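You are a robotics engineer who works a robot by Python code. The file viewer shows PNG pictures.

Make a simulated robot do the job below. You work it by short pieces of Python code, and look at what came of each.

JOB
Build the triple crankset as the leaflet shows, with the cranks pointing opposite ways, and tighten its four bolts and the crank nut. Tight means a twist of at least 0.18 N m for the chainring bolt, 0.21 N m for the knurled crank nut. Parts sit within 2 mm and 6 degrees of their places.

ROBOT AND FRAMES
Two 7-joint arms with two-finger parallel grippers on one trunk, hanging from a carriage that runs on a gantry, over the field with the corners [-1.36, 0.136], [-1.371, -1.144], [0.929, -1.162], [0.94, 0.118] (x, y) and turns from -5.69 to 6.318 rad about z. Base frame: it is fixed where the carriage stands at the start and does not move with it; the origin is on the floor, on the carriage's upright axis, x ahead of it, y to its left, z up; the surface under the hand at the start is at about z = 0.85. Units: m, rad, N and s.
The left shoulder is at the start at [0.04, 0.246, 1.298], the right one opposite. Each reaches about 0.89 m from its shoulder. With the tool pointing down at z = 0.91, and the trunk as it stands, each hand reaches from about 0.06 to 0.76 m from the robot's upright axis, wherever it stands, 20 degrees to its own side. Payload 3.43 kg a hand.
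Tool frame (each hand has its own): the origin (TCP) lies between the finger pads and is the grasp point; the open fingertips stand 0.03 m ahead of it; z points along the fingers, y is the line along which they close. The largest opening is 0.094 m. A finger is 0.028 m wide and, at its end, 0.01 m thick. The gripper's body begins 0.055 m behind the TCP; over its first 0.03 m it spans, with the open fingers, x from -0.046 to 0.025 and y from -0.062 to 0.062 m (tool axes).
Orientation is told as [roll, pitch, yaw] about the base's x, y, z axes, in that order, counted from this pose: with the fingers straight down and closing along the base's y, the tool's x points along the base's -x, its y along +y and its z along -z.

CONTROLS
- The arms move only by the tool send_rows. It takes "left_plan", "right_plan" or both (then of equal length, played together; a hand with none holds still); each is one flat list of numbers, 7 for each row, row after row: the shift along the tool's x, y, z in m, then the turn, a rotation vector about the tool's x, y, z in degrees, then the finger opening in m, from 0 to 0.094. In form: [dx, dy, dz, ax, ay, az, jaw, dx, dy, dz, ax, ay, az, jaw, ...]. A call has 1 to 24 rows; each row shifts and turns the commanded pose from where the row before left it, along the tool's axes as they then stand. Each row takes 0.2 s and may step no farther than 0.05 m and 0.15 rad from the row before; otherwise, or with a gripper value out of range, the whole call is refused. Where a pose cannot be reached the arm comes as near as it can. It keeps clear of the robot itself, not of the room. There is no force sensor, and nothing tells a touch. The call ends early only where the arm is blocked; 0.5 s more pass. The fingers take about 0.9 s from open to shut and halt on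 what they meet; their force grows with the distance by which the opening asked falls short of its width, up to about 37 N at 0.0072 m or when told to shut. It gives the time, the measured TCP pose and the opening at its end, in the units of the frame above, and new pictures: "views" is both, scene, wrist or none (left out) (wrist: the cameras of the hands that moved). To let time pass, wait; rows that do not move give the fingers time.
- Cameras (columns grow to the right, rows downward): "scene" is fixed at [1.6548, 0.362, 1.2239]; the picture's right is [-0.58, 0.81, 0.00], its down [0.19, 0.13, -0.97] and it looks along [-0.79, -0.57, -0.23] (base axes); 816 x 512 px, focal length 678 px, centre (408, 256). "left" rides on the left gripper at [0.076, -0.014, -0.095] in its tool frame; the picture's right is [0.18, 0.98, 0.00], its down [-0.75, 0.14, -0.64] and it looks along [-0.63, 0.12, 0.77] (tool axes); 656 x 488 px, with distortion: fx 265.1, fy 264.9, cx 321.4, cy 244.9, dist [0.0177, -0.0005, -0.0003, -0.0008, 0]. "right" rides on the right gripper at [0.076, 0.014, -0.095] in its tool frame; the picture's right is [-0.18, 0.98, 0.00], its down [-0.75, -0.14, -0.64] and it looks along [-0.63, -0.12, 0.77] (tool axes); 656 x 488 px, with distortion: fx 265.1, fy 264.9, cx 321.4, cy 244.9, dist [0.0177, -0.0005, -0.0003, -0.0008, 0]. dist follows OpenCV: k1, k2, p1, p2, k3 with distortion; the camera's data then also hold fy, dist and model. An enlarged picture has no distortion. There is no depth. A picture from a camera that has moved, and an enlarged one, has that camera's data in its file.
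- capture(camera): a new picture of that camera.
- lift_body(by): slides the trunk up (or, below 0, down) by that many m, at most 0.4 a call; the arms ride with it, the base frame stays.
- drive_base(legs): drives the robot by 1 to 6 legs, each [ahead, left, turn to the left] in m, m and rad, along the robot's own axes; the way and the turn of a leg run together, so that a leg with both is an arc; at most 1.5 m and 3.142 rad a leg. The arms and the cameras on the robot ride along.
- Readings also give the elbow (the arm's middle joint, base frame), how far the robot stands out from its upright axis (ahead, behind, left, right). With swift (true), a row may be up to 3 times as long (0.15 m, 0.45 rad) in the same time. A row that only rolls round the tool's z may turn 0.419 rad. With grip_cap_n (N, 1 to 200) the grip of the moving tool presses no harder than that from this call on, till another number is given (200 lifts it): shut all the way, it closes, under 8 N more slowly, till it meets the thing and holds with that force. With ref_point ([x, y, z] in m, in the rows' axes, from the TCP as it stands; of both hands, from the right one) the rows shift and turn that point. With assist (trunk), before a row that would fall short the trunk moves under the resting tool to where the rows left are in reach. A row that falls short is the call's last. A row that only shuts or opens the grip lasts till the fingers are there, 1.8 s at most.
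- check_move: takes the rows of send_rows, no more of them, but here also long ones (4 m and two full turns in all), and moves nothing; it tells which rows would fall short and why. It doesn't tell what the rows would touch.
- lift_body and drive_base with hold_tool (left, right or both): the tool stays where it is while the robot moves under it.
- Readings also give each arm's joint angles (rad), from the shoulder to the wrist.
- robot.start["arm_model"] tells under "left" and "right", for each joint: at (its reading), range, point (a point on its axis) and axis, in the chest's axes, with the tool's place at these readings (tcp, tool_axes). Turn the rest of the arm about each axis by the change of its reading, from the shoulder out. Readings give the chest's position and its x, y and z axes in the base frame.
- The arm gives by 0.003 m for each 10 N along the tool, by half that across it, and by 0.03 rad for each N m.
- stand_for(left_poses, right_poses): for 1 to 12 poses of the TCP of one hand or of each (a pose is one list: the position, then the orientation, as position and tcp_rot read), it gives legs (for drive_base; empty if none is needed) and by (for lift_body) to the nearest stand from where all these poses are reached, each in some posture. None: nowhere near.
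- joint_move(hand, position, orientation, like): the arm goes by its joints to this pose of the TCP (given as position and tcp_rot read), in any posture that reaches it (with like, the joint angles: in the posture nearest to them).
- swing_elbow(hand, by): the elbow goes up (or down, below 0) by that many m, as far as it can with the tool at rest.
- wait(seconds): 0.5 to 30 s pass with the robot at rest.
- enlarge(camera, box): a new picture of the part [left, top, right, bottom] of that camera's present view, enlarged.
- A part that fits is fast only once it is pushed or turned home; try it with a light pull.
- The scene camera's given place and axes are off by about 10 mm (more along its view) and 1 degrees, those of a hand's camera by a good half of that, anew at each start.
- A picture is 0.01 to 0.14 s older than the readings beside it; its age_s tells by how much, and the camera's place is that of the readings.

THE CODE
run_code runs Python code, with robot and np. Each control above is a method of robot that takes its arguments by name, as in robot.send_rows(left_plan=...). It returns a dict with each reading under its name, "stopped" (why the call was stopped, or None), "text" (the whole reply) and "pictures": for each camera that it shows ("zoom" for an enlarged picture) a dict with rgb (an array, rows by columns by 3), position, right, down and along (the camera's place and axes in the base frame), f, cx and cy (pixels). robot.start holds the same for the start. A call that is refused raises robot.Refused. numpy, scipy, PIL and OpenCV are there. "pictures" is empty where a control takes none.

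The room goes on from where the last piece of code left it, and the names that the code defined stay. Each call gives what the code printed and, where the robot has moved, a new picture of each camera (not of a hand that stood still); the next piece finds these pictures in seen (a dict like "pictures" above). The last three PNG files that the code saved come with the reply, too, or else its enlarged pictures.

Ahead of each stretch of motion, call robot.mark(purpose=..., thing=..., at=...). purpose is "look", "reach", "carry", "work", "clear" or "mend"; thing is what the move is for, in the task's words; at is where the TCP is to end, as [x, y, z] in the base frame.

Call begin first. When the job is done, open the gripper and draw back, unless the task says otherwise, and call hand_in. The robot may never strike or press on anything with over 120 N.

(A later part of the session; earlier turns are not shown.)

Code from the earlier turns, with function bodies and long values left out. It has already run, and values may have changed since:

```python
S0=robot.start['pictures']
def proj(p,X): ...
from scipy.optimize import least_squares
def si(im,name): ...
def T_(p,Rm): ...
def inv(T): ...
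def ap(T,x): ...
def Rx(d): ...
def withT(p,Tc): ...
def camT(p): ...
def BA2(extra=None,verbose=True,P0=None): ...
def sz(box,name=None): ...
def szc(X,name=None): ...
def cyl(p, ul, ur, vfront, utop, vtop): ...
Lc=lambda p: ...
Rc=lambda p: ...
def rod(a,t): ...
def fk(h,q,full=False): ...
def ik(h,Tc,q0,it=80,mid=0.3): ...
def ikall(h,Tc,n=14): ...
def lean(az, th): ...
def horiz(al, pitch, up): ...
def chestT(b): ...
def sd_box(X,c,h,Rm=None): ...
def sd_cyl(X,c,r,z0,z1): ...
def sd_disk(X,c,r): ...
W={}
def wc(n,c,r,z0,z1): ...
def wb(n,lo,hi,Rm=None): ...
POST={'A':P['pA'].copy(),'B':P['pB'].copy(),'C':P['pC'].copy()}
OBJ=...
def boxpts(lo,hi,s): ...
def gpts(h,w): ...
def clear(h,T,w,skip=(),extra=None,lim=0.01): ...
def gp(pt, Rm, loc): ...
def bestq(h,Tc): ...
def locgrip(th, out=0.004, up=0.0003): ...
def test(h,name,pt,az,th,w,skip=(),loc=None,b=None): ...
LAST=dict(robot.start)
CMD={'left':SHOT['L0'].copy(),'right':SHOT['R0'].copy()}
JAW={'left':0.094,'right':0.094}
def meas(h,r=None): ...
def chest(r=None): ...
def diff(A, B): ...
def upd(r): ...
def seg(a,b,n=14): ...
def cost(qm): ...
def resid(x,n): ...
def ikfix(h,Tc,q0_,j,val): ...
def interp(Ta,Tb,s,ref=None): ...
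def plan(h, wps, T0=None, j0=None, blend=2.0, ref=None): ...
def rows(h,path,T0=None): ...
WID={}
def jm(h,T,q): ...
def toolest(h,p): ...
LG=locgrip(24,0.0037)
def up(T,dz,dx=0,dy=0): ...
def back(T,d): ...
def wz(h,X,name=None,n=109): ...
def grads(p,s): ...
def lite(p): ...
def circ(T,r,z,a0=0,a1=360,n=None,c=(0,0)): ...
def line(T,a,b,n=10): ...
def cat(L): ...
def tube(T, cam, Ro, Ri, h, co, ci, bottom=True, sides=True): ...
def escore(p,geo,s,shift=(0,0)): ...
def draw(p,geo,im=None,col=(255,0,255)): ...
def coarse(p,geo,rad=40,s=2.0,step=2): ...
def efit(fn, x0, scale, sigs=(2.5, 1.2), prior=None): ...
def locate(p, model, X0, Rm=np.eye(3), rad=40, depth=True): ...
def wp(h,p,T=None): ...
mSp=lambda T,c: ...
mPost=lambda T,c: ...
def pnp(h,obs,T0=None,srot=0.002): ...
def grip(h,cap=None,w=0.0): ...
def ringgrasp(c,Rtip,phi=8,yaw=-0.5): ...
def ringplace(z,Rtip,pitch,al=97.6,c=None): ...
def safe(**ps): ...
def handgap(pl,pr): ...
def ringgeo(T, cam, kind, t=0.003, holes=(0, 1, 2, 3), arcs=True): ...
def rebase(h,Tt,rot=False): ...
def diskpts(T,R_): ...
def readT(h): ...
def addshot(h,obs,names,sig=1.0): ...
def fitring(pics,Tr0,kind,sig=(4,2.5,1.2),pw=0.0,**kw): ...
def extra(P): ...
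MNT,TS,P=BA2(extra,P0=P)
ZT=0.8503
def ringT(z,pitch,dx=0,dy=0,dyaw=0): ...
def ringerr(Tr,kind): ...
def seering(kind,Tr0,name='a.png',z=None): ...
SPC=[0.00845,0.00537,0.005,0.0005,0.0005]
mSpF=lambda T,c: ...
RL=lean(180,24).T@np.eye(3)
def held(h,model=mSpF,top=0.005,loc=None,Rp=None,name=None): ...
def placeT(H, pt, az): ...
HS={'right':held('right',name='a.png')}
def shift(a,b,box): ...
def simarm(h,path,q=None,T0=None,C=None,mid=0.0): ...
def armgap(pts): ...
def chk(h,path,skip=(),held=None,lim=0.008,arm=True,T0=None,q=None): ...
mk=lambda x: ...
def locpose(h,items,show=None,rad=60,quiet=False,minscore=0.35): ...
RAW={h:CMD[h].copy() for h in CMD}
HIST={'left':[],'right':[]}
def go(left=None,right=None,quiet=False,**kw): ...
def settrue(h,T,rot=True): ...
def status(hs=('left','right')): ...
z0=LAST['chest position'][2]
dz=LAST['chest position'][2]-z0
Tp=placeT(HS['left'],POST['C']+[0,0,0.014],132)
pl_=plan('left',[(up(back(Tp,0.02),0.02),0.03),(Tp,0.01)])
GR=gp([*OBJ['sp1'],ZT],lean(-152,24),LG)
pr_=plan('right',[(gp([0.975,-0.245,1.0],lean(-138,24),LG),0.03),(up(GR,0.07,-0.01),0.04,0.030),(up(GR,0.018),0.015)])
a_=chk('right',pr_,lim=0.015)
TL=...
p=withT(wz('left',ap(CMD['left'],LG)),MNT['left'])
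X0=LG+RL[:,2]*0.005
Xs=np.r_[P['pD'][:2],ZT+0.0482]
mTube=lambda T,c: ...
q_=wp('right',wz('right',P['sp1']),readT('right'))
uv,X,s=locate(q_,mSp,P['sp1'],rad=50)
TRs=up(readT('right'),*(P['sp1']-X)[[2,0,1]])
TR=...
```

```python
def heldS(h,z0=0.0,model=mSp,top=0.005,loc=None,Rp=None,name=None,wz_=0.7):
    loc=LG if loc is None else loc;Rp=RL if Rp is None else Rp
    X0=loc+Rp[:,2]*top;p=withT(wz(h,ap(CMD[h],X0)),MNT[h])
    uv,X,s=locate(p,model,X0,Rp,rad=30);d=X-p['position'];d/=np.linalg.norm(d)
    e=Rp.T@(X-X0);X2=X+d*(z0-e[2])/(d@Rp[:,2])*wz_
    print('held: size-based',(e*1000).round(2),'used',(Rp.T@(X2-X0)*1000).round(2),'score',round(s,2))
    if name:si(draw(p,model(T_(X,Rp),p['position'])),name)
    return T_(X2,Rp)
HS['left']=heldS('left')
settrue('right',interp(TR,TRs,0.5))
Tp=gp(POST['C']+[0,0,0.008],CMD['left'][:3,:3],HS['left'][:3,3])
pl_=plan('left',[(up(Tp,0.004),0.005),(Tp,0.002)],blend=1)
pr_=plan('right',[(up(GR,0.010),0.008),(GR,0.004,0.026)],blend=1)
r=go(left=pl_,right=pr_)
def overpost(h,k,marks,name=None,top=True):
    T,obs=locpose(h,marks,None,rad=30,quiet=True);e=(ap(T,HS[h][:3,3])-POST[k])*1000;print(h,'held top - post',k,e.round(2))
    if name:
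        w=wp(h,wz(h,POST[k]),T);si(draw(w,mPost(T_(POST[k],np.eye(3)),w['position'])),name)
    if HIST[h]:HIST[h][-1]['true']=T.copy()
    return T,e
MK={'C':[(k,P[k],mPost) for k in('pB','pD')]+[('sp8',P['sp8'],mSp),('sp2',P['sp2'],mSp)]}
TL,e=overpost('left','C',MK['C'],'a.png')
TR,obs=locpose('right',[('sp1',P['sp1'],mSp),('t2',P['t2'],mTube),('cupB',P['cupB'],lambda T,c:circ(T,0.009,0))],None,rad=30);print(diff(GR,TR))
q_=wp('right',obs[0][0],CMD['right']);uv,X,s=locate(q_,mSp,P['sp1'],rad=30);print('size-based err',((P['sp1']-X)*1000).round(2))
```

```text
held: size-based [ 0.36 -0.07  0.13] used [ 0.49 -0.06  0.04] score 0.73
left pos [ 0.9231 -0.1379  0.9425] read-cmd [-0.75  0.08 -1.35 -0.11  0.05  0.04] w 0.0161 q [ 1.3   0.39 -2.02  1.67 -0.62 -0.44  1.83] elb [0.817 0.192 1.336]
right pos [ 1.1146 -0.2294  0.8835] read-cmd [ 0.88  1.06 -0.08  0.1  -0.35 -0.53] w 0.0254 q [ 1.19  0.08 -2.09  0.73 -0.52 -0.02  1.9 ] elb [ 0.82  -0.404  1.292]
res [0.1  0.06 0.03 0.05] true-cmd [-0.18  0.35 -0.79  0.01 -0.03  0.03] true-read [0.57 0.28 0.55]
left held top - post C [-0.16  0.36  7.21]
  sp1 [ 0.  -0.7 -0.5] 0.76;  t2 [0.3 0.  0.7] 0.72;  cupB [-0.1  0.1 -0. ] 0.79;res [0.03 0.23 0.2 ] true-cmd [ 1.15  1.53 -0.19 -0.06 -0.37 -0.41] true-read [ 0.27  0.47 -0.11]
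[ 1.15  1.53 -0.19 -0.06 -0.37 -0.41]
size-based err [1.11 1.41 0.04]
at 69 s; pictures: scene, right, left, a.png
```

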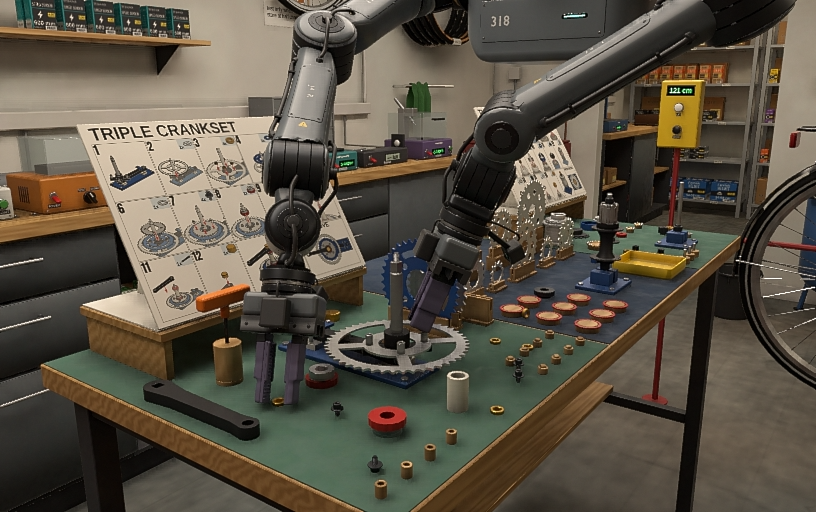

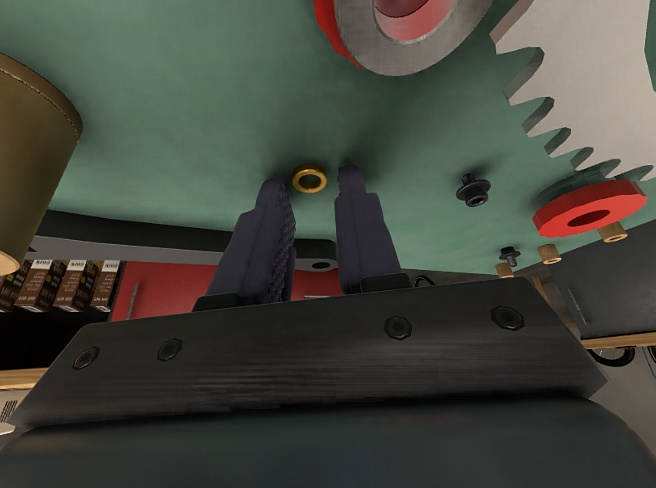

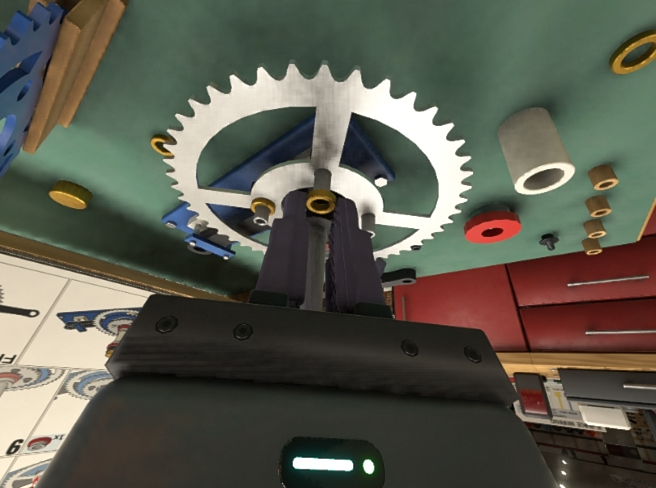

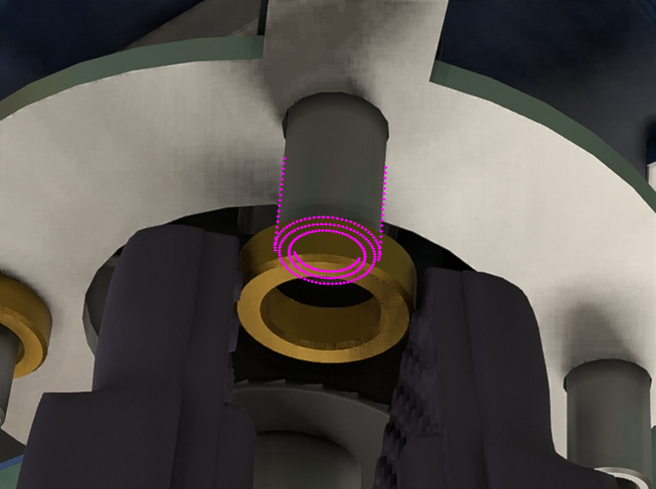

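```python
settrue('right',TR,False)
pl_=plan('left',[(up(CMD['left'],-0.0072),0.002)],blend=1)
r=go(left=pl_,right=[(up(GR,0.0002),0.022)])
TL,e=overpost('left','C',MK['C'],'a.png')
TR,obs=locpose('right',[('sp1',P['sp1'],mSp),('t2',P['t2'],mTube),('cupB',P['cupB'],lambda T,c:circ(T,0.009,0))],None,rad=30);print(diff(GR,TR))
```

```text
left pos [ 0.9237 -0.1383  0.9365] read-cmd [-0.04 -0.21 -1.32 -0.02  0.04 -0.  ] w 0.0161 q [ 1.29  0.38 -2.04  1.65 -0.6  -0.44  1.83] elb [0.819 0.183 1.334]
right pos [ 1.1138 -0.2295  0.8841] read-cmd [ 0.75 -0.18 -0.21  0.04 -0.36 -0.55] w 0.0217 q [ 1.19  0.08 -2.09  0.72 -0.52 -0.02  1.9 ] elb [ 0.823 -0.408  1.292]
res [0.02 0.02] true-cmd [ 0.49 -0.31 -0.87 -0.03 -0.01  0.  ] true-read [ 0.53 -0.1   0.45]
left held top - post C [ 0.49 -0.33 -0.07]
  sp1 [-0.1  0.1 -0.2] 0.79;  t2 [0.2 0.4 0.6] 0.72;  cupB [-0.2  0.6  0. ] 0.75;res [0.02 0.21 0.22] true-cmd [ 0.93 -0.   -0.26 -0.07 -0.34 -0.41] true-read [ 0.18  0.17 -0.05]
[ 0.93 -0.   -0.06 -0.07 -0.34 -0.41]
at 70 s; pictures: scene, right, left, a.png
```

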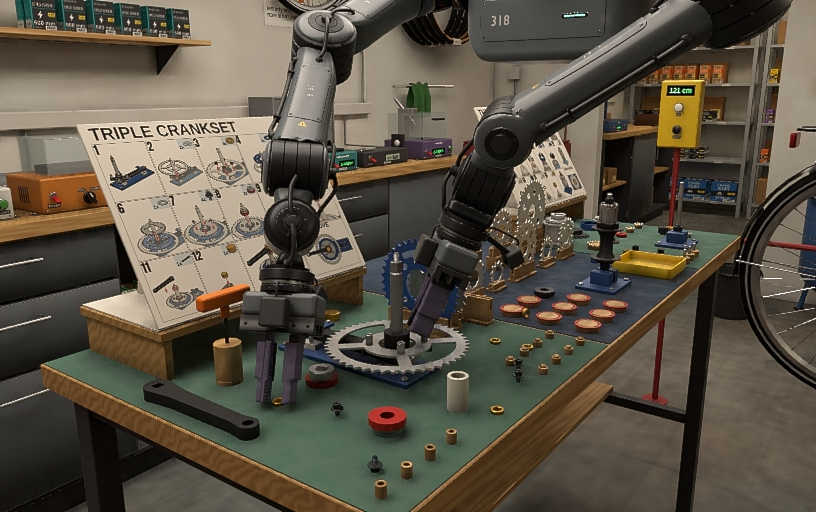

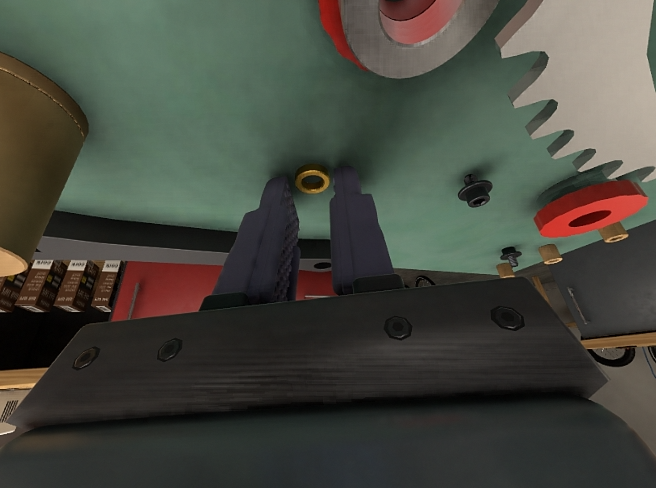

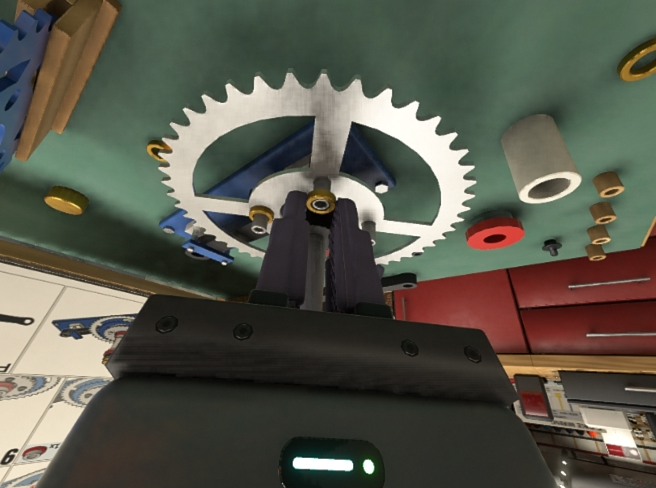

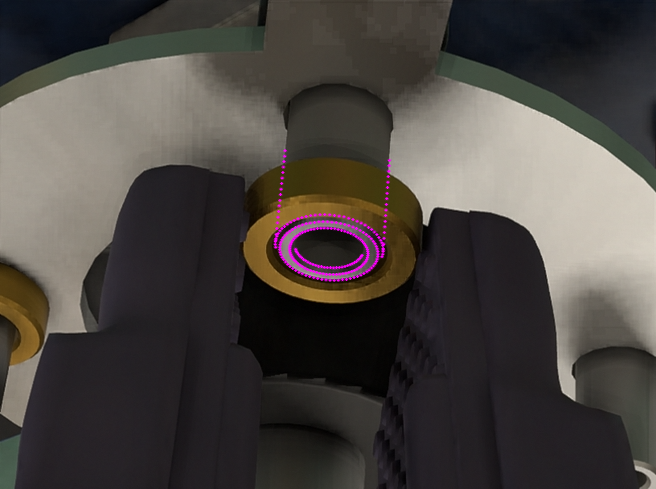

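```python
settrue('left',TL,False);settrue('right',TR,False)
r=go(left=[(CMD['left'].copy(),0.024)],right=[(CMD['right'].copy(),0.0)]);WID['left']=0;WID['right']=0.017;W.pop('sp1')
HS['right']=heldS('right',name='a.png')
Tp=placeT(HS['right'],POST['A']+[0,0,0.015],-48)
pr_=plan('right',[(up(CMD['right'],0.03),0.02),(gp([1.06,-0.215,0.945],lean(-115,24),LG),0.04),(up(back(Tp,0.02),0.015),0.03),(Tp,0.008)],ref=LG)
GL=gp([*OBJ['sp2'],ZT],lean(100,24),LG)
pl_=plan('left',[(back(CMD['left'],0.025),0.015),(up(GL,0.085,-0.012,-0.015),0.04,0.030),(up(GL,0.018),0.015)],ref=LG)
a_=chk('right',pr_,('table',),lim=0.015);b_=chk('left',pl_,lim=0.015);print(handgap(pl_,pr_))
```

```text
left pos [ 0.9238 -0.1383  0.9363] read-cmd [-0.24 -0.33 -0.3  -0.05  0.08  0.05] w 0.0241 q [ 1.29  0.38 -2.04  1.65 -0.6  -0.44  1.83] elb [0.819 0.183 1.334]
right pos [ 1.1141 -0.2309  0.8842] read-cmd [-0.16 -1.22 -0.04  0.05 -0.35 -0.52] w 0.0162 q [ 1.19  0.09 -2.09  0.73 -0.52 -0.02  1.9 ] elb [ 0.82  -0.407  1.292]
held: size-based [-0.69  0.03 -0.1 ] used [-0.77  0.04 -0.03] score 0.75
right 21 rows; near: [(8.2, 20, 'fing', 'spindle'), (11.0, 20, 'fing', 'postA'), (12.7, 20, 'fing', 'thread')] | arm gap 0.046 keyhandle, ik err 0.0000, margin 0.04 [ 1.54  0.03 -2.53  1.11 -0.39  0.69  0.67]
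left 13 rows; near: [(6.8, 0, 'fing', 'hub'), (6.8, 0, 'fing', 'postC'), (10.6, 10, 'fing', 'sleeve'), (11.2, 0, 'fing', 'spindle'), (11.6, 0, 'fing', 'bigon'), (14.5, 12, 'fing', 'sp2'), (14.8, 0, 'fing', 'spider')] | arm gap 0.088 thread, ik err 0.0000, margin 0.34 [ 1.35  0.55 -2.22  1.36 -0.42  0.17  1.06]
0.10947998816724262
at 71 s; pictures: scene, right, left, a.png
```

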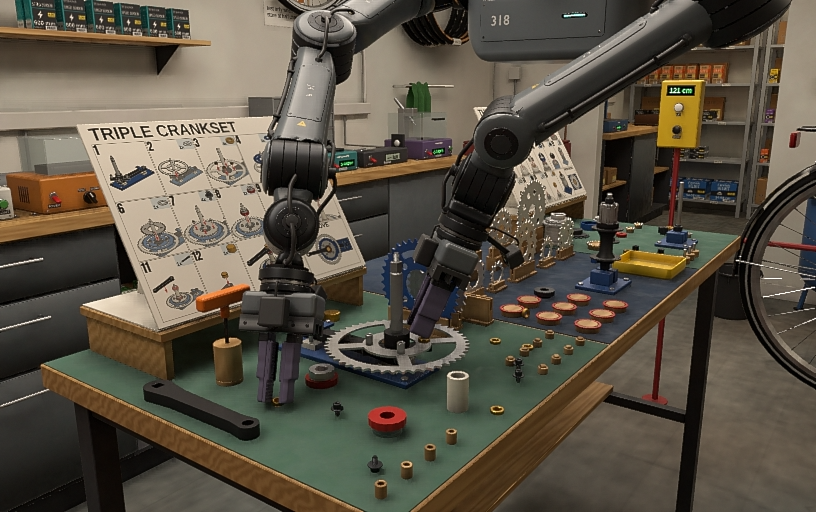

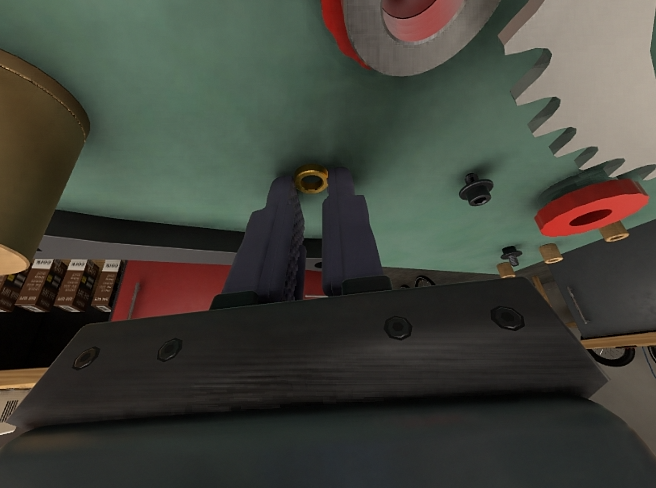

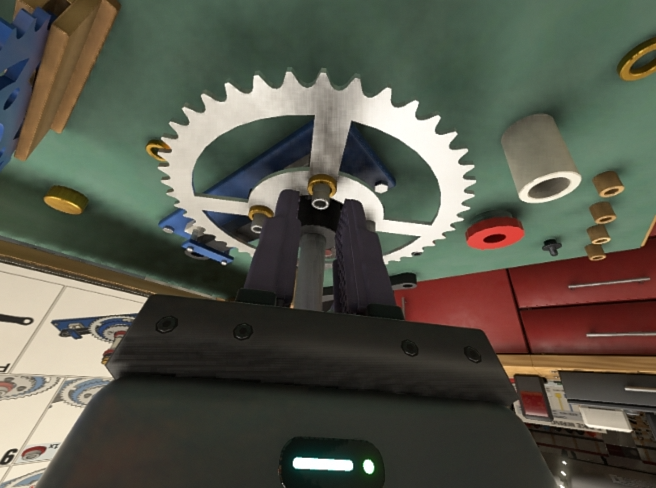

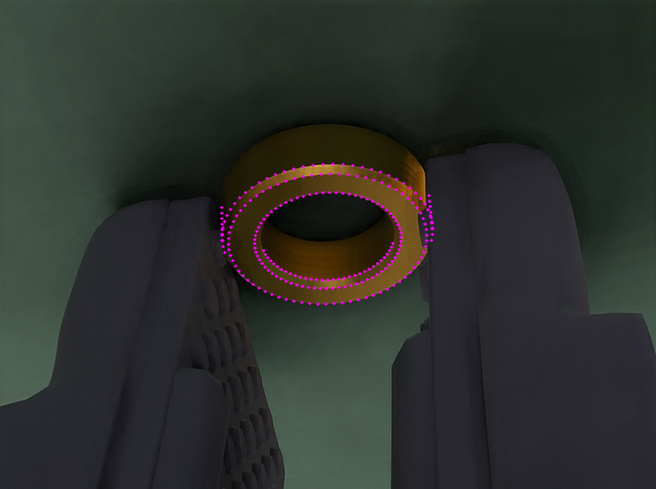

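```python
Tp=placeT(HS['right'],POST['A']+[0,0,0.015],-50)
pr_=plan('right',[(up(CMD['right'],0.03),0.02),(gp([1.06,-0.215,0.945],lean(-115,24),LG),0.04),(up(back(Tp,0.02),0.015),0.03),(Tp,0.008)],ref=LG)
if safe(left=pl_,right=pr_):
    robot.mark(purpose='carry',thing='spacer',at=[float(a) for a in Tp[:3,3]])
    r=go(left=pl_,right=pr_)
    MK['A']=[(k,P[k],mPost) for k in('pB','pD')]+[('sp8',P['sp8'],mSp),('cupB',P['cupB'],lambda T,c:circ(T,0.009,0)),('sleeve',P['sleeve'],lambda T,c:tube(T,c,0.013,0.009,0.03,0.0005,0.0005,bottom=False))]
    TR,obs=locpose('right',[('pA',P['pA'],mPost)]+MK['A'],'a.png',rad=50);print((ap(TR,HS['right'][:3,3])-POST['A'])*1000)
    mSl=lambda T,c:tube(T,c,0.013,0.009,0.03,0.0005,0.0005,bottom=False)
    MK['sp2']=[('sp2',P['sp2'],mSp),('t1',P['t1'],mTube),('t2',P['t2'],mTube),('sp4',P['sp4'],mSp),('sleeve',P['sleeve'],mSl)]
    TL,obs=locpose('left',MK['sp2'],'b.png',rad=50)
```

```text
left pos [0.9772 0.0072 0.901 ] read-cmd [-2.52  0.62 -0.06 -0.07 -0.17 -0.06] w 0.0301 q [ 1.33  0.57 -2.16  1.37 -0.47  0.15  1.02] elb [0.793 0.248 1.337]
right pos [ 0.9795 -0.1973  0.951 ] read-cmd [-1.92 -0.   -0.08  0.15 -0.03 -0.26] w 0.0162 q [ 1.43  0.13 -2.21  1.06 -0.75  0.57  0.41] elb [ 0.846 -0.425  1.364]
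  pA [-0.7  0.3  1.2] 0.47;  pB [-0.2 -1.4 -2.2] 0.13;  pD [-0.5  0.4  1.2] 0.7;  sp8 [-0.2  0.8  1.6] 0.6;  cupB [-1.2  0.1  1.4] 0.64;  sleeve [-0.5  0.4  1.3] 0.64;res [0.09 0.04 0.01 0.19 0.25] true-cmd [-0.05 -0.71 -0.84  0.02 -0.06 -0.32] true-read [ 1.88 -0.7  -0.77]
[-0.0046 -0.6878 14.1586]
  sp2 [ 0.4 -0.   0.3] 0.89;  t1 [ 0.3 -0.3  0.7] 0.77;  t2 [ 0.3 -0.2  0.7] 0.78;  sp4 [1.  0.1 0.3] 0.73;  sleeve [ 0.3 -0.1  0.4] 0.64;res [0.24 0.18 0.04 0.08 0.08] true-cmd [-1.66  0.63 -0.33  0.   -0.06 -0.04] true-read [ 0.87  0.01 -0.27]
at 76 s; pictures: scene, right, left, a.png, b.png
```

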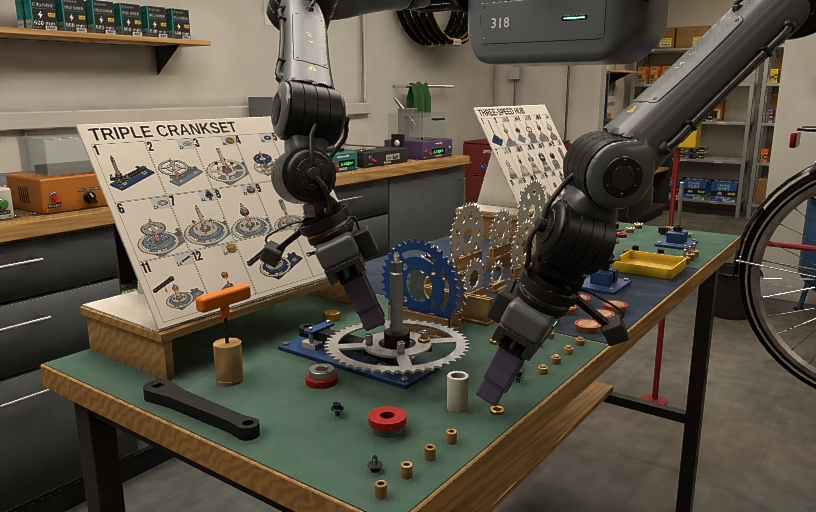

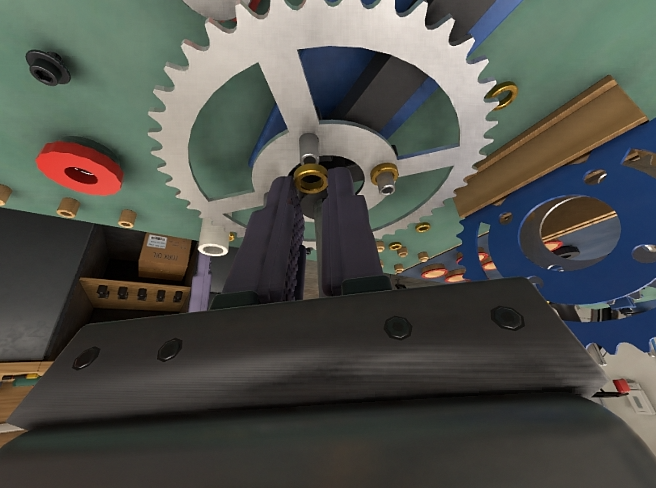

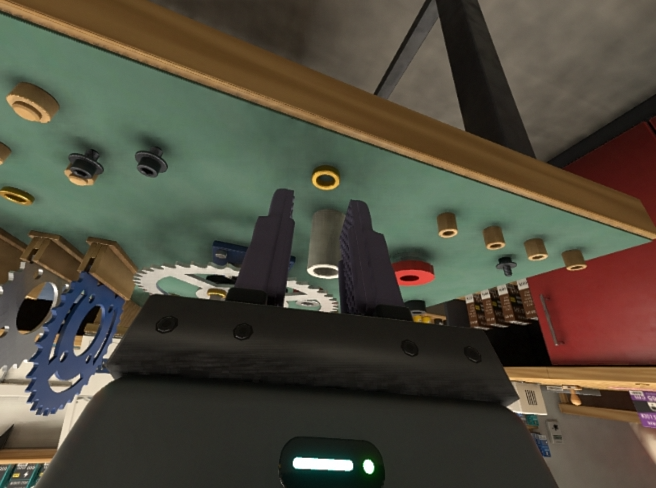

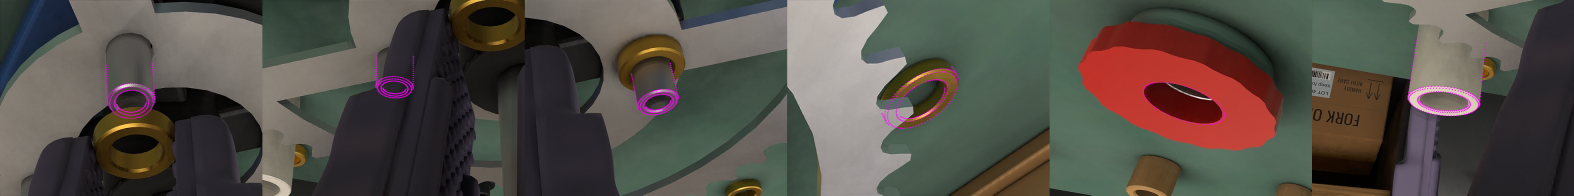

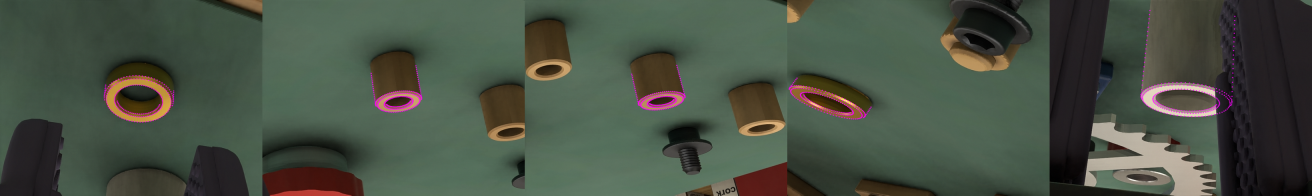

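```python
settrue('right',TR);settrue('left',TL)
MK['A']=MK['A'][1:]
Tp=gp(POST['A']+[0,0,0.008],CMD['right'][:3,:3],HS['right'][:3,3])
pr_=plan('right',[(up(Tp,0.004),0.005),(Tp,0.002)],blend=1)
pl_=plan('left',[(up(GL,0.010),0.008),(GL,0.004,0.025)],blend=1)
r=go(left=pl_,right=pr_,quiet=True)
TR,e=overpost('right','A',MK['A'])
TL,obs=locpose('left',MK['sp2'],None,rad=30,quiet=True);print('left at grasp',diff(GL,TL))
if np.hypot(*e[:2])<0.85:
    r=go(right=plan('right',[(up(CMD['right'],-e[2]/1000-0.0002),0.002)],blend=1),quiet=True)
    TR,e=overpost('right','A',MK['A'],'a.png')
else: si(np.zeros((8,8,3),np.uint8),'a.png')
```

```text
res [0.12 0.06 0.06 0.12] true-cmd [-0.74  1.29  0.95  0.06 -0.02  0.01] true-read [ 0.48 -0.26 -0.31]
right held top - post A [-0.73  1.31  8.95]
res [0.15 0.18 0.02 0.03] true-cmd [ 0.36  0.01 -0.5  -0.17  0.04  0.01] true-read [ 0.69 -0.87 -0.35]
left at grasp [ 0.36  0.01 -0.5  -0.17  0.04  0.01]
at 77 s; pictures: scene, right, left, a.png
```

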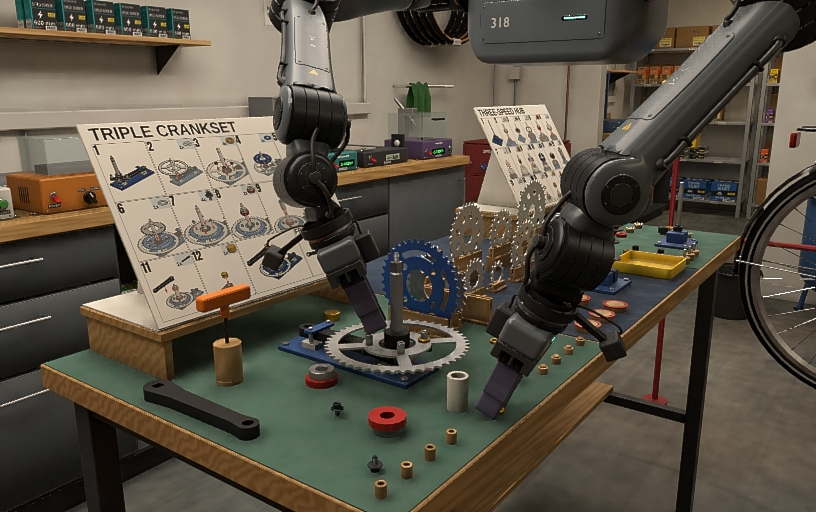

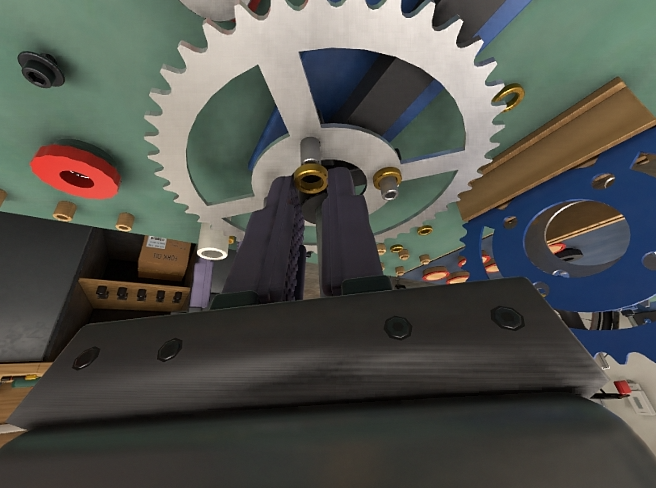

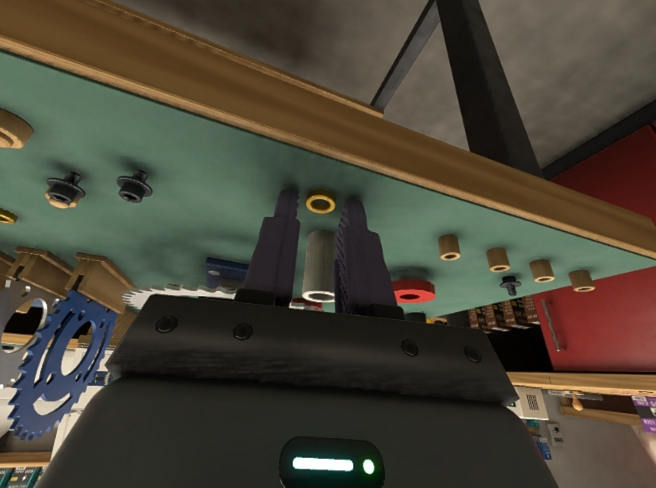

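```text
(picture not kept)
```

```python
def jac(h,q):
    T,pts,axs=fk(h,q,True);return np.vstack([np.cross(axs,T[:3,3]-pts).T,axs.T])
for h in('right','left'):
    print(h)
    for e in HIST[h]:
        q0_=np.array(e['q0']);C=e['C'];T0f=C@fk(h,q0_);D=T0f@inv(e['raw0'])
        pth_=[(T_(T[:3,3]+T0f[:3,3]-e['raw0'][:3,3],T[:3,:3]@e['raw0'][:3,:3].T@T0f[:3,:3]),j) for T,j in e['path']]
        o=simarm(h,pth_,q0_,T0f,C);qp=o[-1][0];n=np.linalg.svd(jac(h,qp))[2][-1];n*=np.sign(n[0])
        Tt_=e['true'] if e['true'] is not None else e['read']
        print(len(e['path']),'move',diff(e['raw0'],e['path'][-1][0])[:3],'null %.3f'%((np.array(e['q'])-qp)@n),'dq',((np.array(e['q'])-q0_)*1000).round(0),'err',diff(e['path'][-1][0],Tt_),'T' if e['true'] is not None else '')
si(np.zeros((8,8,3),np.uint8),'a.png')
```

```text
right
1 move [ 0.37  1.28 -1.13] null 0.038 dq [ 26.  -9. -20.   5.   5.  13.  19.] err [ 0.88 -0.6   1.25 -0.01 -0.03  0.08] T
5 move [-0.   0.  -6.5] null -0.005 dq [-17.  -5.  -3. -14.  12.  -4. -12.] err [ 0.73 -0.02  0.22  0.01  0.06 -0.  ] T
6 move [-4.67 -6.39 18.37] null -0.011 dq [ 35.  35.  19.  60. -36.  -2.  24.] err [ 0.09  0.66  0.74  0.03 -0.07 -0.06] 
12 move [ 193.57  -27.81 -123.12] null -0.009 dq [ -302.  -347.     1. -1049.   135.   294.    -4.] err [-1.63 -0.74  0.66 -0.07  0.18  0.39] T
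5 move [  2.42   0.73 -18.43] null -0.013 dq [ -52.  -49.   -1. -112.   24.   21.  -17.] err [-0.54  0.78  0.47 -0.13 -0.19 -0.02] T
5 move [-1.17 -1.52  0.38] null -0.001 dq [-2.  2.  0. -2.  2.  0. -2.] err [ 0.4   0.77  0.21 -0.15 -0.16 -0.03] T
1 move [0. 0. 0.] null -0.002 dq [ 0.  2.  1.  2.  0.  0. -2.] err [ 0.25 -0.45  0.18 -0.03 -0.17 -0.14] 
21 move [-133.72   35.13   67.6 ] null -0.576 dq [  241.    43.  -127.   337.  -230.   584. -1487.] err [ 0.33 -0.75 -0.26 -0.05  0.11  0.06] T
5 move [ 0.02  0.69 -6.16] null -0.001 dq [-14. -10.  -5. -23.   6.   2.  -3.] err [-0.42  0.53  0.69  0.01  0.1   0.08] T
left
6 move [  5.85 -14.11 -21.7 ] null -0.012 dq [-56. -56.   8. -72.  22. -17.  -2.] err [-0.38 -0.17 -0.03  0.19 -0.06  0.25] T
1 move [0. 0. 0.] null 0.000 dq [-1.  2.  0.  2.  2.  2. -1.] err [-1.59  0.8  -0.33  0.01  0.04  0.3 ] 
4 move [-2.83 16.02 36.54] null -0.008 dq [ 63.  61.  13.  70. -45.  17.   8.] err [ 2.89 -1.69 -0.93 -0.06 -0.01  0.27] 
12 move [  -5.21 -101.61  -39.24] null -0.030 dq [-196. -257.  138.  -69.  -66. -426.  632.] err [ 3.22 -0.78  0.23  0.08 -0.14  0.1 ] T
5 move [-3.31  0.18 -6.6 ] null -0.004 dq [-15.   0.  -5.  -7.  16.  -8. -10.] err [ 3.05 -0.42 -0.57  0.09 -0.17  0.14] T
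5 move [-0.02 -0.01 -7.2 ] null 0.022 dq [ -4. -14. -23. -23.  24.   7.  -6.] err [ 3.74 -1.08 -0.65  0.04 -0.14  0.11] T
1 move [0. 0. 0.] null -0.001 dq [0. 0. 2. 0. 0. 0. 0.] err [ 3.5  -1.41 -0.94  0.02 -0.05  0.16] 
21 move [ 54.79 144.5  -35.18] null -0.097 dq [  33.  197. -115. -272.  126.  586. -808.] err [ 1.9  -0.3  -0.65  0.08 -0.2   0.06] T
5 move [  1.59  -0.66 -17.67] null -0.009 dq [-43. -29.   2. -70.  21.  21. -17.] err [ 1.63  0.61 -0.8  -0.11 -0.27  0.04]
at 77 s; pictures: a.png
```

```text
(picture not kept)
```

```python
def qpath(h,e):
    if 'qp' not in e:
        q0_=np.array(e['q0']);C=e['C'];T0f=C@fk(h,q0_)
        pth_=[(T_(T[:3,3]+T0f[:3,3]-e['raw0'][:3,3],T[:3,:3]@e['raw0'][:3,:3].T@T0f[:3,:3]),j) for T,j in e['path']]
        Q=np.array([q0_]+[x[0] for x in simarm(h,pth_,q0_,T0f,C)]);n=np.linalg.svd(jac(h,Q[-1]))[2][-1]
        e['qp']=np.diff(Q,axis=0);e['nul']=n*((np.array(e['q'])-Q[-1])@n) if 'q' in e else 0*n;e['J']=jac(h,Q[-1])
    return e
def playsim(h,d,mode,H=None):
    z=np.zeros(7);out=[]
    for e in (H or HIST[h]):
        qpath(h,e);dq=e['qp'].copy();nul=e['nul'] if np.linalg.norm(e['nul'])>0.004 else 0
        if mode==0:dq=dq+nul/len(dq)
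        elif mode==1:dq=np.vstack([dq,nul+np.zeros(7)])
        elif mode==2:dq[0]+=nul
        for s in dq:z=np.clip(z-s,-np.abs(d),np.abs(d))
        out.append(e['J']@(z*np.sign(d)))
    return np.array(out)
def playres(x,mode,show=False):
    r=[]
    for i,h in enumerate(('right','left')):
        pr=playsim(h,x[:7],mode);E=[];Wt=[]
        for k,(e,p) in enumerate(zip(HIST[h],pr)):
            if h=='left' and k<2:continue
            Tt_=e['true'] if e['true'] is not None else e['read'];E.append(diff(e['path'][-1][0],Tt_)-np.r_[p[:3]*1000,np.degrees(p[3:])]);Wt.append([1/0.3 if e['true'] is not None else 1/0.8]*3+[1/0.06]*3)
        E=np.array(E);Wt=np.array(Wt);m=(E*Wt**2).sum(0)/(Wt**2).sum(0);r+=list(((E-m)*Wt).ravel())
        if show:print(h,m.round(2));print((E-m).round(2))
    return np.r_[r,x[:7]/0.01]
print('none',(playres(np.full(7,1e-9),0)**2).sum())
for mode in(0,1,2,3):
    s=least_squares(playres,np.full(7,0.001),args=(mode,),x_scale=1e-3,diff_step=None);print(mode,2*s.cost,(s.x*1000).round(2))
si(np.zeros((8,8,3),np.uint8),'a.png')
```

```text
none 274.08485511219783
0 219.9364097783662 [-0.77 -0.09 -0.03 -0.39 -0.45 -0.93 -1.45]
1 227.02716820096413 [-0.42  0.28  0.95  0.59  0.98 -1.76 -0.27]
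2 225.3811452894399 [-0.58  0.75  0.6   0.51  0.85 -0.85 -1.46]
3 218.09555322454577 [ 0.38  1.18 -0.73  1.48 -0.2  -1.32 -1.5 ]
at 77 s; pictures: a.png
```

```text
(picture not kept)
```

```python
def thread_on(h,k,marks,e,T,hgt=5.0,depth=5.2,tol=0.85,name='a.png',gain=0.85):
    for i in range(3):
        if np.hypot(*e[:2])<tol:break
        gap=e[2]-hgt;rebase(h,T,False)
        go(**{h:[(up(CMD[h],-max(0,gap-1.5)/1000*s,-e[0]/1000*gain,-e[1]/1000*gain),JAW[h]) for s in(0.5,1)]},quiet=True)
        T,e=overpost(h,k,marks)
    if np.hypot(*e[:2])<tol+0.15:
        rebase(h,T,False);T1=up(CMD[h],-(e[2]-hgt+depth)/1000,-e[0]/1000*0.5,-e[1]/1000*0.5)
        go(**{h:plan(h,[(T1,0.002)],blend=1)},quiet=True);T,e=overpost(h,k,marks,name)
    rebase(h,T,False);return T,e
settrue('left',TL,False)
r=grip('left');WID['left']=0.017;W.pop('sp2')
TR,e=thread_on('right','A',MK['A'],e,TR)
HS['left']=heldS('left',z0=0.0004,name='b.png')
```

```text
left pos [0.9789 0.0069 0.8829] read-cmd [-0.32  1.28  0.31 -0.16 -0.12 -0.04] w 0.0159 q [ 1.28  0.55 -2.15  1.3  -0.45  0.17  1.  ] elb [0.797 0.241 1.328]
Traceback (most recent call last):
  File "code82", line 14, in <module>
    TR,e=thread_on('right','A',MK['A'],e,TR)
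         ~~~~~~~~~^^^^^^^^^^^^^^^^^^^^^^^^^^
  File "code82", line 4, in thread_on
    if np.hypot(*e[:2])<tol:break
                 ~^^^^
KeyError: slice(None, 2, None)
at 78 s; pictures: scene, left
```

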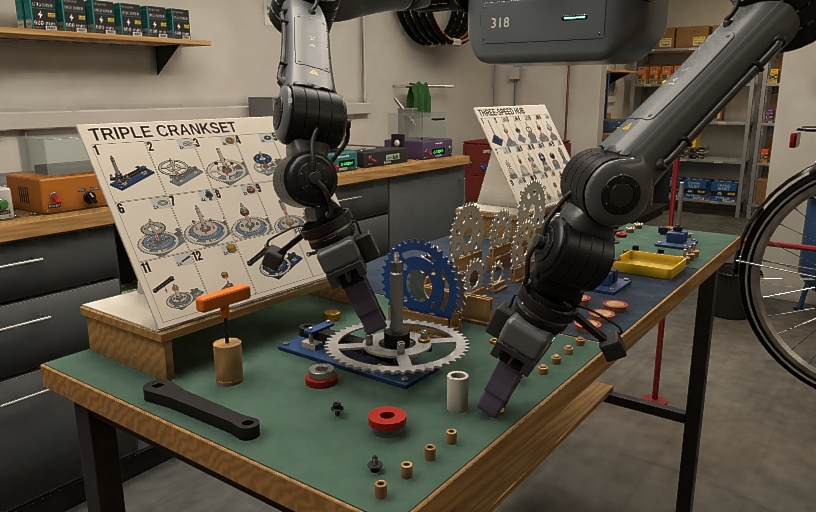

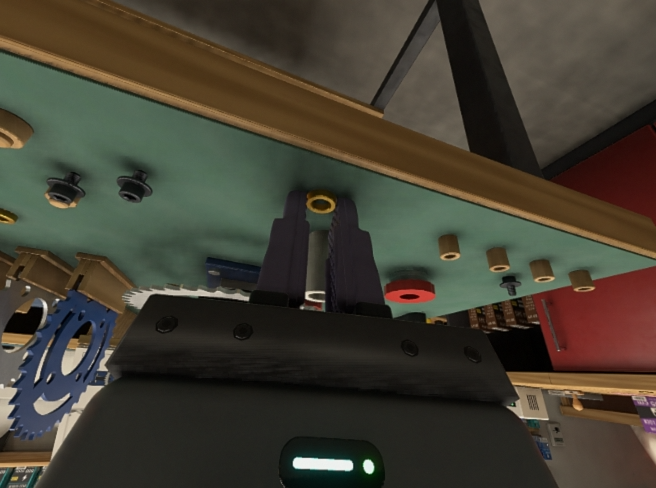

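```python
TR,e=overpost('right','A',MK['A'])
TR,e=thread_on('right','A',MK['A'],e,TR)
HS['left']=heldS('left',z0=0.0004,name='b.png')
```

```text
res [0.14 0.03 0.15 0.22] true-cmd [-0.68  1.17  1.03  0.05 -0.03 -0.01] true-read [ 0.49 -0.38 -0.28]
right held top - post A [-0.66  1.19  9.03]
res [0.09 0.02 0.18 0.23] true-cmd [-0.19  0.12 -1.18  0.05  0.01  0.06] true-read [1.06 0.27 0.56]
right held top - post A [-0.32  0.3   5.32]
res [0.12 0.02 0.16 0.22] true-cmd [ 0.48 -0.67  0.85  0.03  0.02 -0.01] true-read [ 0.38 -0.09 -0.2 ]
right held top - post A [ 0.31 -0.53  0.65]
held: size-based [0.31 0.02 0.12] used [ 0.04 -0.01  0.32] score 0.83
at 80 s; pictures: scene, right, a.png, b.png
```

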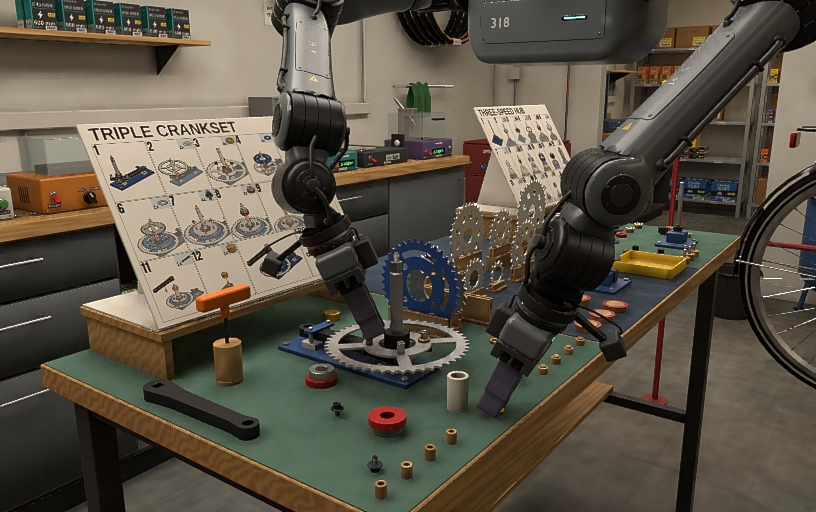

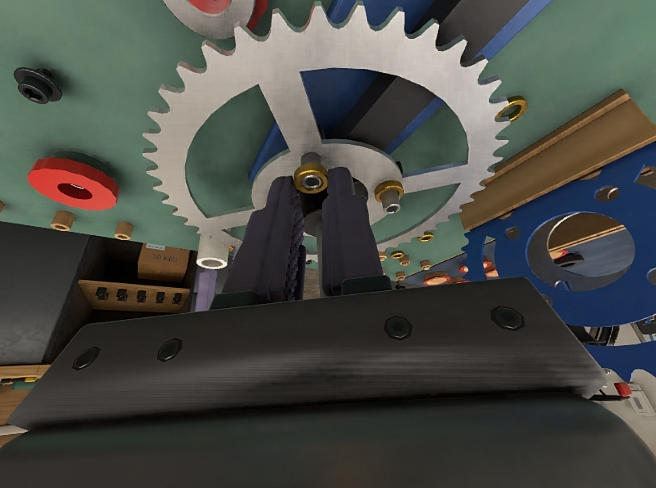

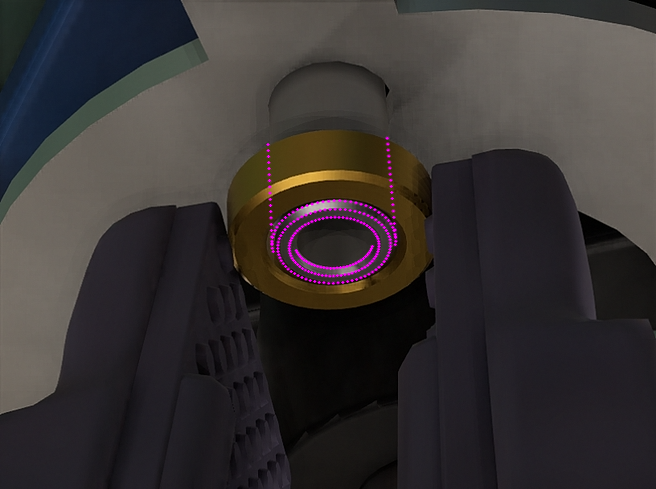

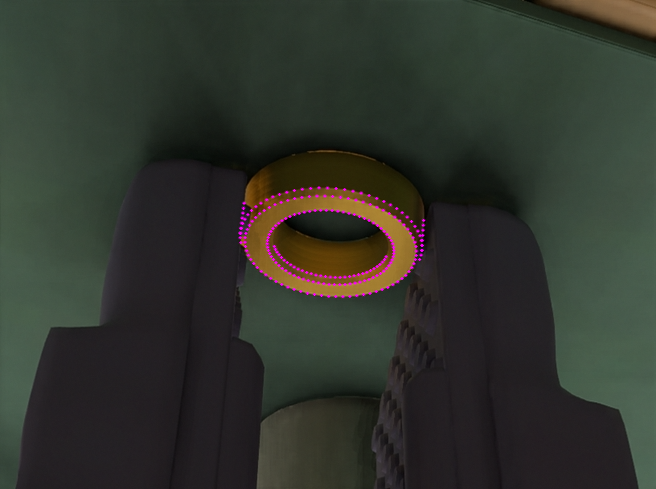

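```python
def smoothbase(h,n=6):
    # set CMD to the raw command plus the recent mean of the measured errors
    E=[];Wt=[]
    for i,e_ in enumerate(HIST[h][-n:]):
        Tt_=e_['true'] if e_['true'] is not None else up(e_['read'],0,0.0006,-0.0003);E.append(Tt_[:3,3]-e_['path'][-1][0][:3,3]);Wt.append((1 if e_['true'] is not None else 0.3)*1.4**i)
    CMD[h]=T_(RAW[h][:3,3]+np.average(E,0,Wt),CMD[h][:3,:3])
for h in CMD:smoothbase(h)
T0=CMD['right'].copy()
TW=gp((0.935,-0.295,1.01),lean(-85,28),LG)
pr_=[(T0,0.024)]*3+plan('right',[(back(T0,0.03),0.015),(TW,0.03,0.030)],j0=0.024,ref=LG)
Tp=placeT(HS['left'],POST['B']+[0,0,0.014],52)
pl_=plan('left',[(back(CMD['left'],0.03),0.02),(up(CMD['left'],0.085,0,-0.005),0.03),(up(back(Tp,0.015),0.022),0.035),(up(Tp,0.008),0.012),(Tp,0.006)],ref=LG)
WID['right']=0
a_=chk('right',pr_,lim=0.012);b_=chk('left',pl_,('table',),lim=0.012);g_=handgap(pl_,pr_);print(g_)
p_=withT(S0['right'],TW@MNT['right']);print(proj(p_,np.array([POST[k] for k in 'ABCD'])).round(0).tolist())
if g_>0.03 and b_[0]>5 and min(a_[1],b_[1])>0.03 and safe(left=pl_,right=pr_):
    robot.mark(purpose='carry',thing='spacer',at=[float(a) for a in Tp[:3,3]])
    r=go(left=pl_,right=pr_)
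    mCupB=lambda T,c:circ(T,0.009,0);mCupA=lambda T,c:tube(T,c,0.017,0.009,0.01,0.0005,0.0005,bottom=False)
    MK['B']=[(k,P[k],mPost) for k in('pA','pC')]+[('cupA',P['cupA'],mCupA),('sp4',P['sp4'],mSp)]
    TL,obs=locpose('left',[('pB',P['pB'],mPost)]+MK['B'],'a.png',rad=50);print((ap(TL,HS['left'][:3,3])-POST['B'])*1000)
```

```text
right 12 rows; near: [(1.0, 0, 'fing', 'postA'), (4.3, 0, 'fing', 'hub'), (7.3, 0, 'fing', 'spindle'), (10.4, 0, 'fing', 'bigon'), (11.8, 0, 'fing', 'thread')] | arm gap 0.084 leaflet, ik err 0.0000, margin 0.34 [ 1.53  0.76 -2.    1.75 -0.75  0.2   0.9 ]
left 16 rows; near: [(7.6, 14, 'fing', 'spindle'), (9.9, 15, 'fing', 'postB')] | arm gap 0.094 thread, ik err 0.0000, margin 0.26 [ 1.46  0.07 -2.31  1.05 -0.64  0.61  0.54]
0.11293051469761996
[[271.0, 159.0], [282.0, 189.0], [327.0, 185.0], [325.0, 153.0]]
left pos [ 0.9837 -0.1375  0.9487] read-cmd [ 1.31  0.52 -0.97  0.02 -0.08  0.18] w 0.0159 q [ 1.41  0.07 -2.26  1.   -0.7   0.59  0.48] elb [0.843 0.087 1.366]
right pos [ 0.9352 -0.2987  1.0428] read-cmd [-0.56  1.12 -0.24 -0.04 -0.3   0.21] w 0.0289 q [ 1.49  0.76 -1.97  1.74 -0.75  0.18  0.88] elb [ 0.775 -0.62   1.406]
  pB [-1.   0.4  0.3] 0.57;  pA [ 6.1 -1.5 -3.7] 0.24;  pC [-0.8  0.3  0.2] 0.76;  cupA [-1.4  0.7  0.3] 0.35;  sp4 [-0.  -0.1  0.1] 0.88;res [0.02 0.09 0.03 0.05] true-cmd [ 2.22  0.58 -0.05  0.02 -0.09  0.19] true-read [0.9  0.06 0.92]
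[ 2.2676  0.5791 13.9509]
at 84 s; pictures: scene, right, left, a.png
```

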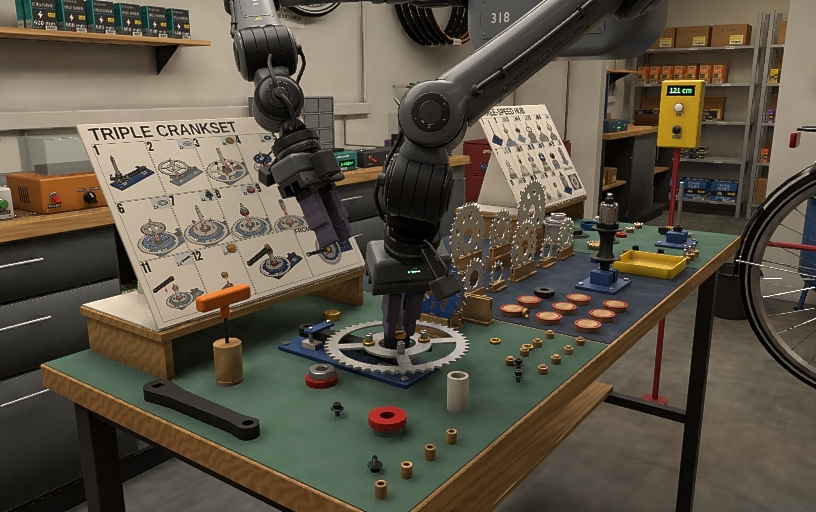

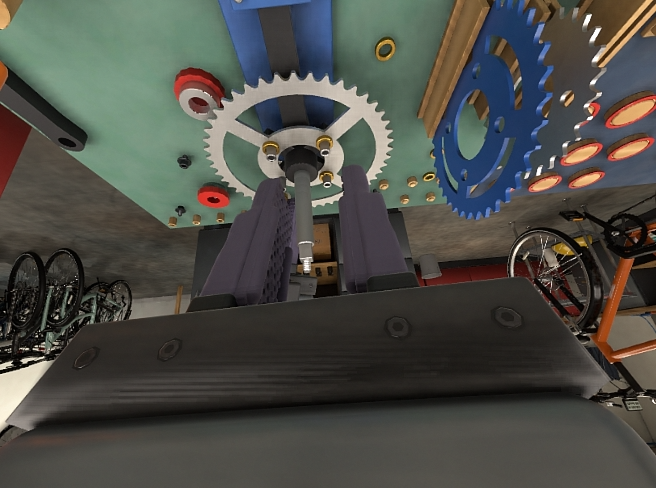

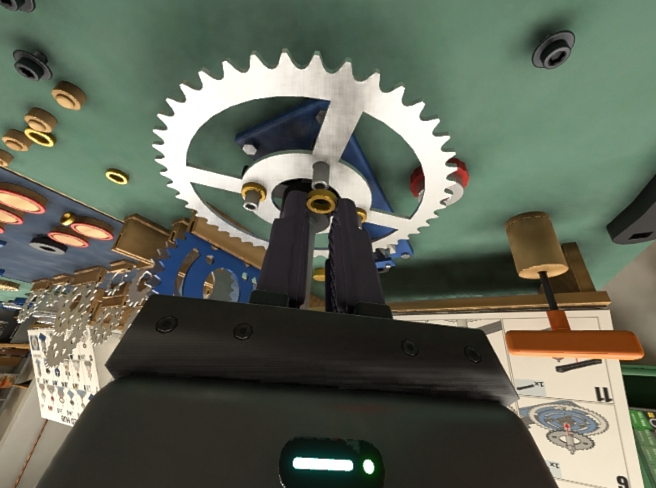

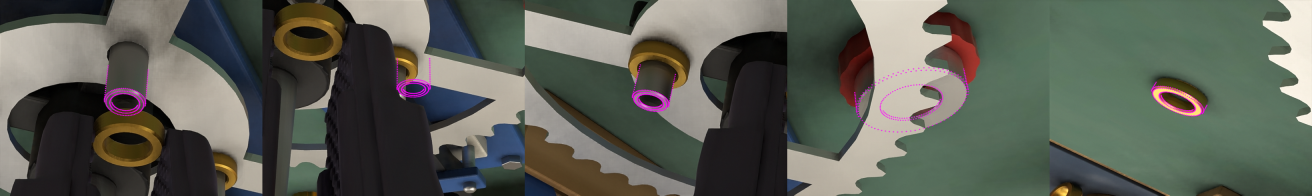

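```python
MK['B']=[('pC',P['pC'],mPost),('sp4',P['sp4'],mSp),('sp5',P['sp5'],mSp),('cupA',P['cupA'],mCupA)]
HIST['left'][-1]['true']=TL.copy();e=(ap(TL,HS['left'][:3,3])-POST['B'])*1000
def thread_on(h,k,marks,e,T,hgt=5.0,depth=5.4,tol=0.85,name='a.png',gain=0.8):
    for i in range(3):
        gap=e[2]-hgt
        if np.hypot(*e[:2])<tol and gap<4.5:break
        rebase(h,T,False);dz=-max(0,gap-2.0)/1000;T1=up(CMD[h],dz,-e[0]/1000*gain,-e[1]/1000*gain)
        go(**{h:plan(h,[(up(T1,-dz*0.6),0.004),(T1,0.003)],blend=1)},quiet=True)
        T,e=overpost(h,k,marks)
    if np.hypot(*e[:2])<tol+0.15:
        rebase(h,T,False);T1=up(CMD[h],-(e[2]-hgt+depth)/1000,-e[0]/1000*0.5,-e[1]/1000*0.5)
        go(**{h:plan(h,[(T1,0.002)],blend=1)},quiet=True);T,e=overpost(h,k,marks,name)
    rebase(h,T,False);return T,e
TL,e=thread_on('left','B',MK['B'],e,TL)
```

```text
res [0.01 0.09 0.08] true-cmd [-1.12 -1.12  0.99  0.05 -0.05  0.15] true-read [0.87 0.28 0.46]
left held top - post B [-0.68 -0.99  7.99]
res [0.04 0.11 0.07] true-cmd [ 0.75  0.24  0.3   0.   -0.1   0.2 ] true-read [1.21 0.98 0.43]
left held top - post B [0.64 0.02 7.3 ]
res [0.02 0.1  0.08] true-cmd [-0.46  0.6   0.51 -0.   -0.12  0.19] true-read [0.61 0.75 0.76]
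left held top - post B [-0.13  0.61  0.11]
at 87 s; pictures: scene, left, a.png
```

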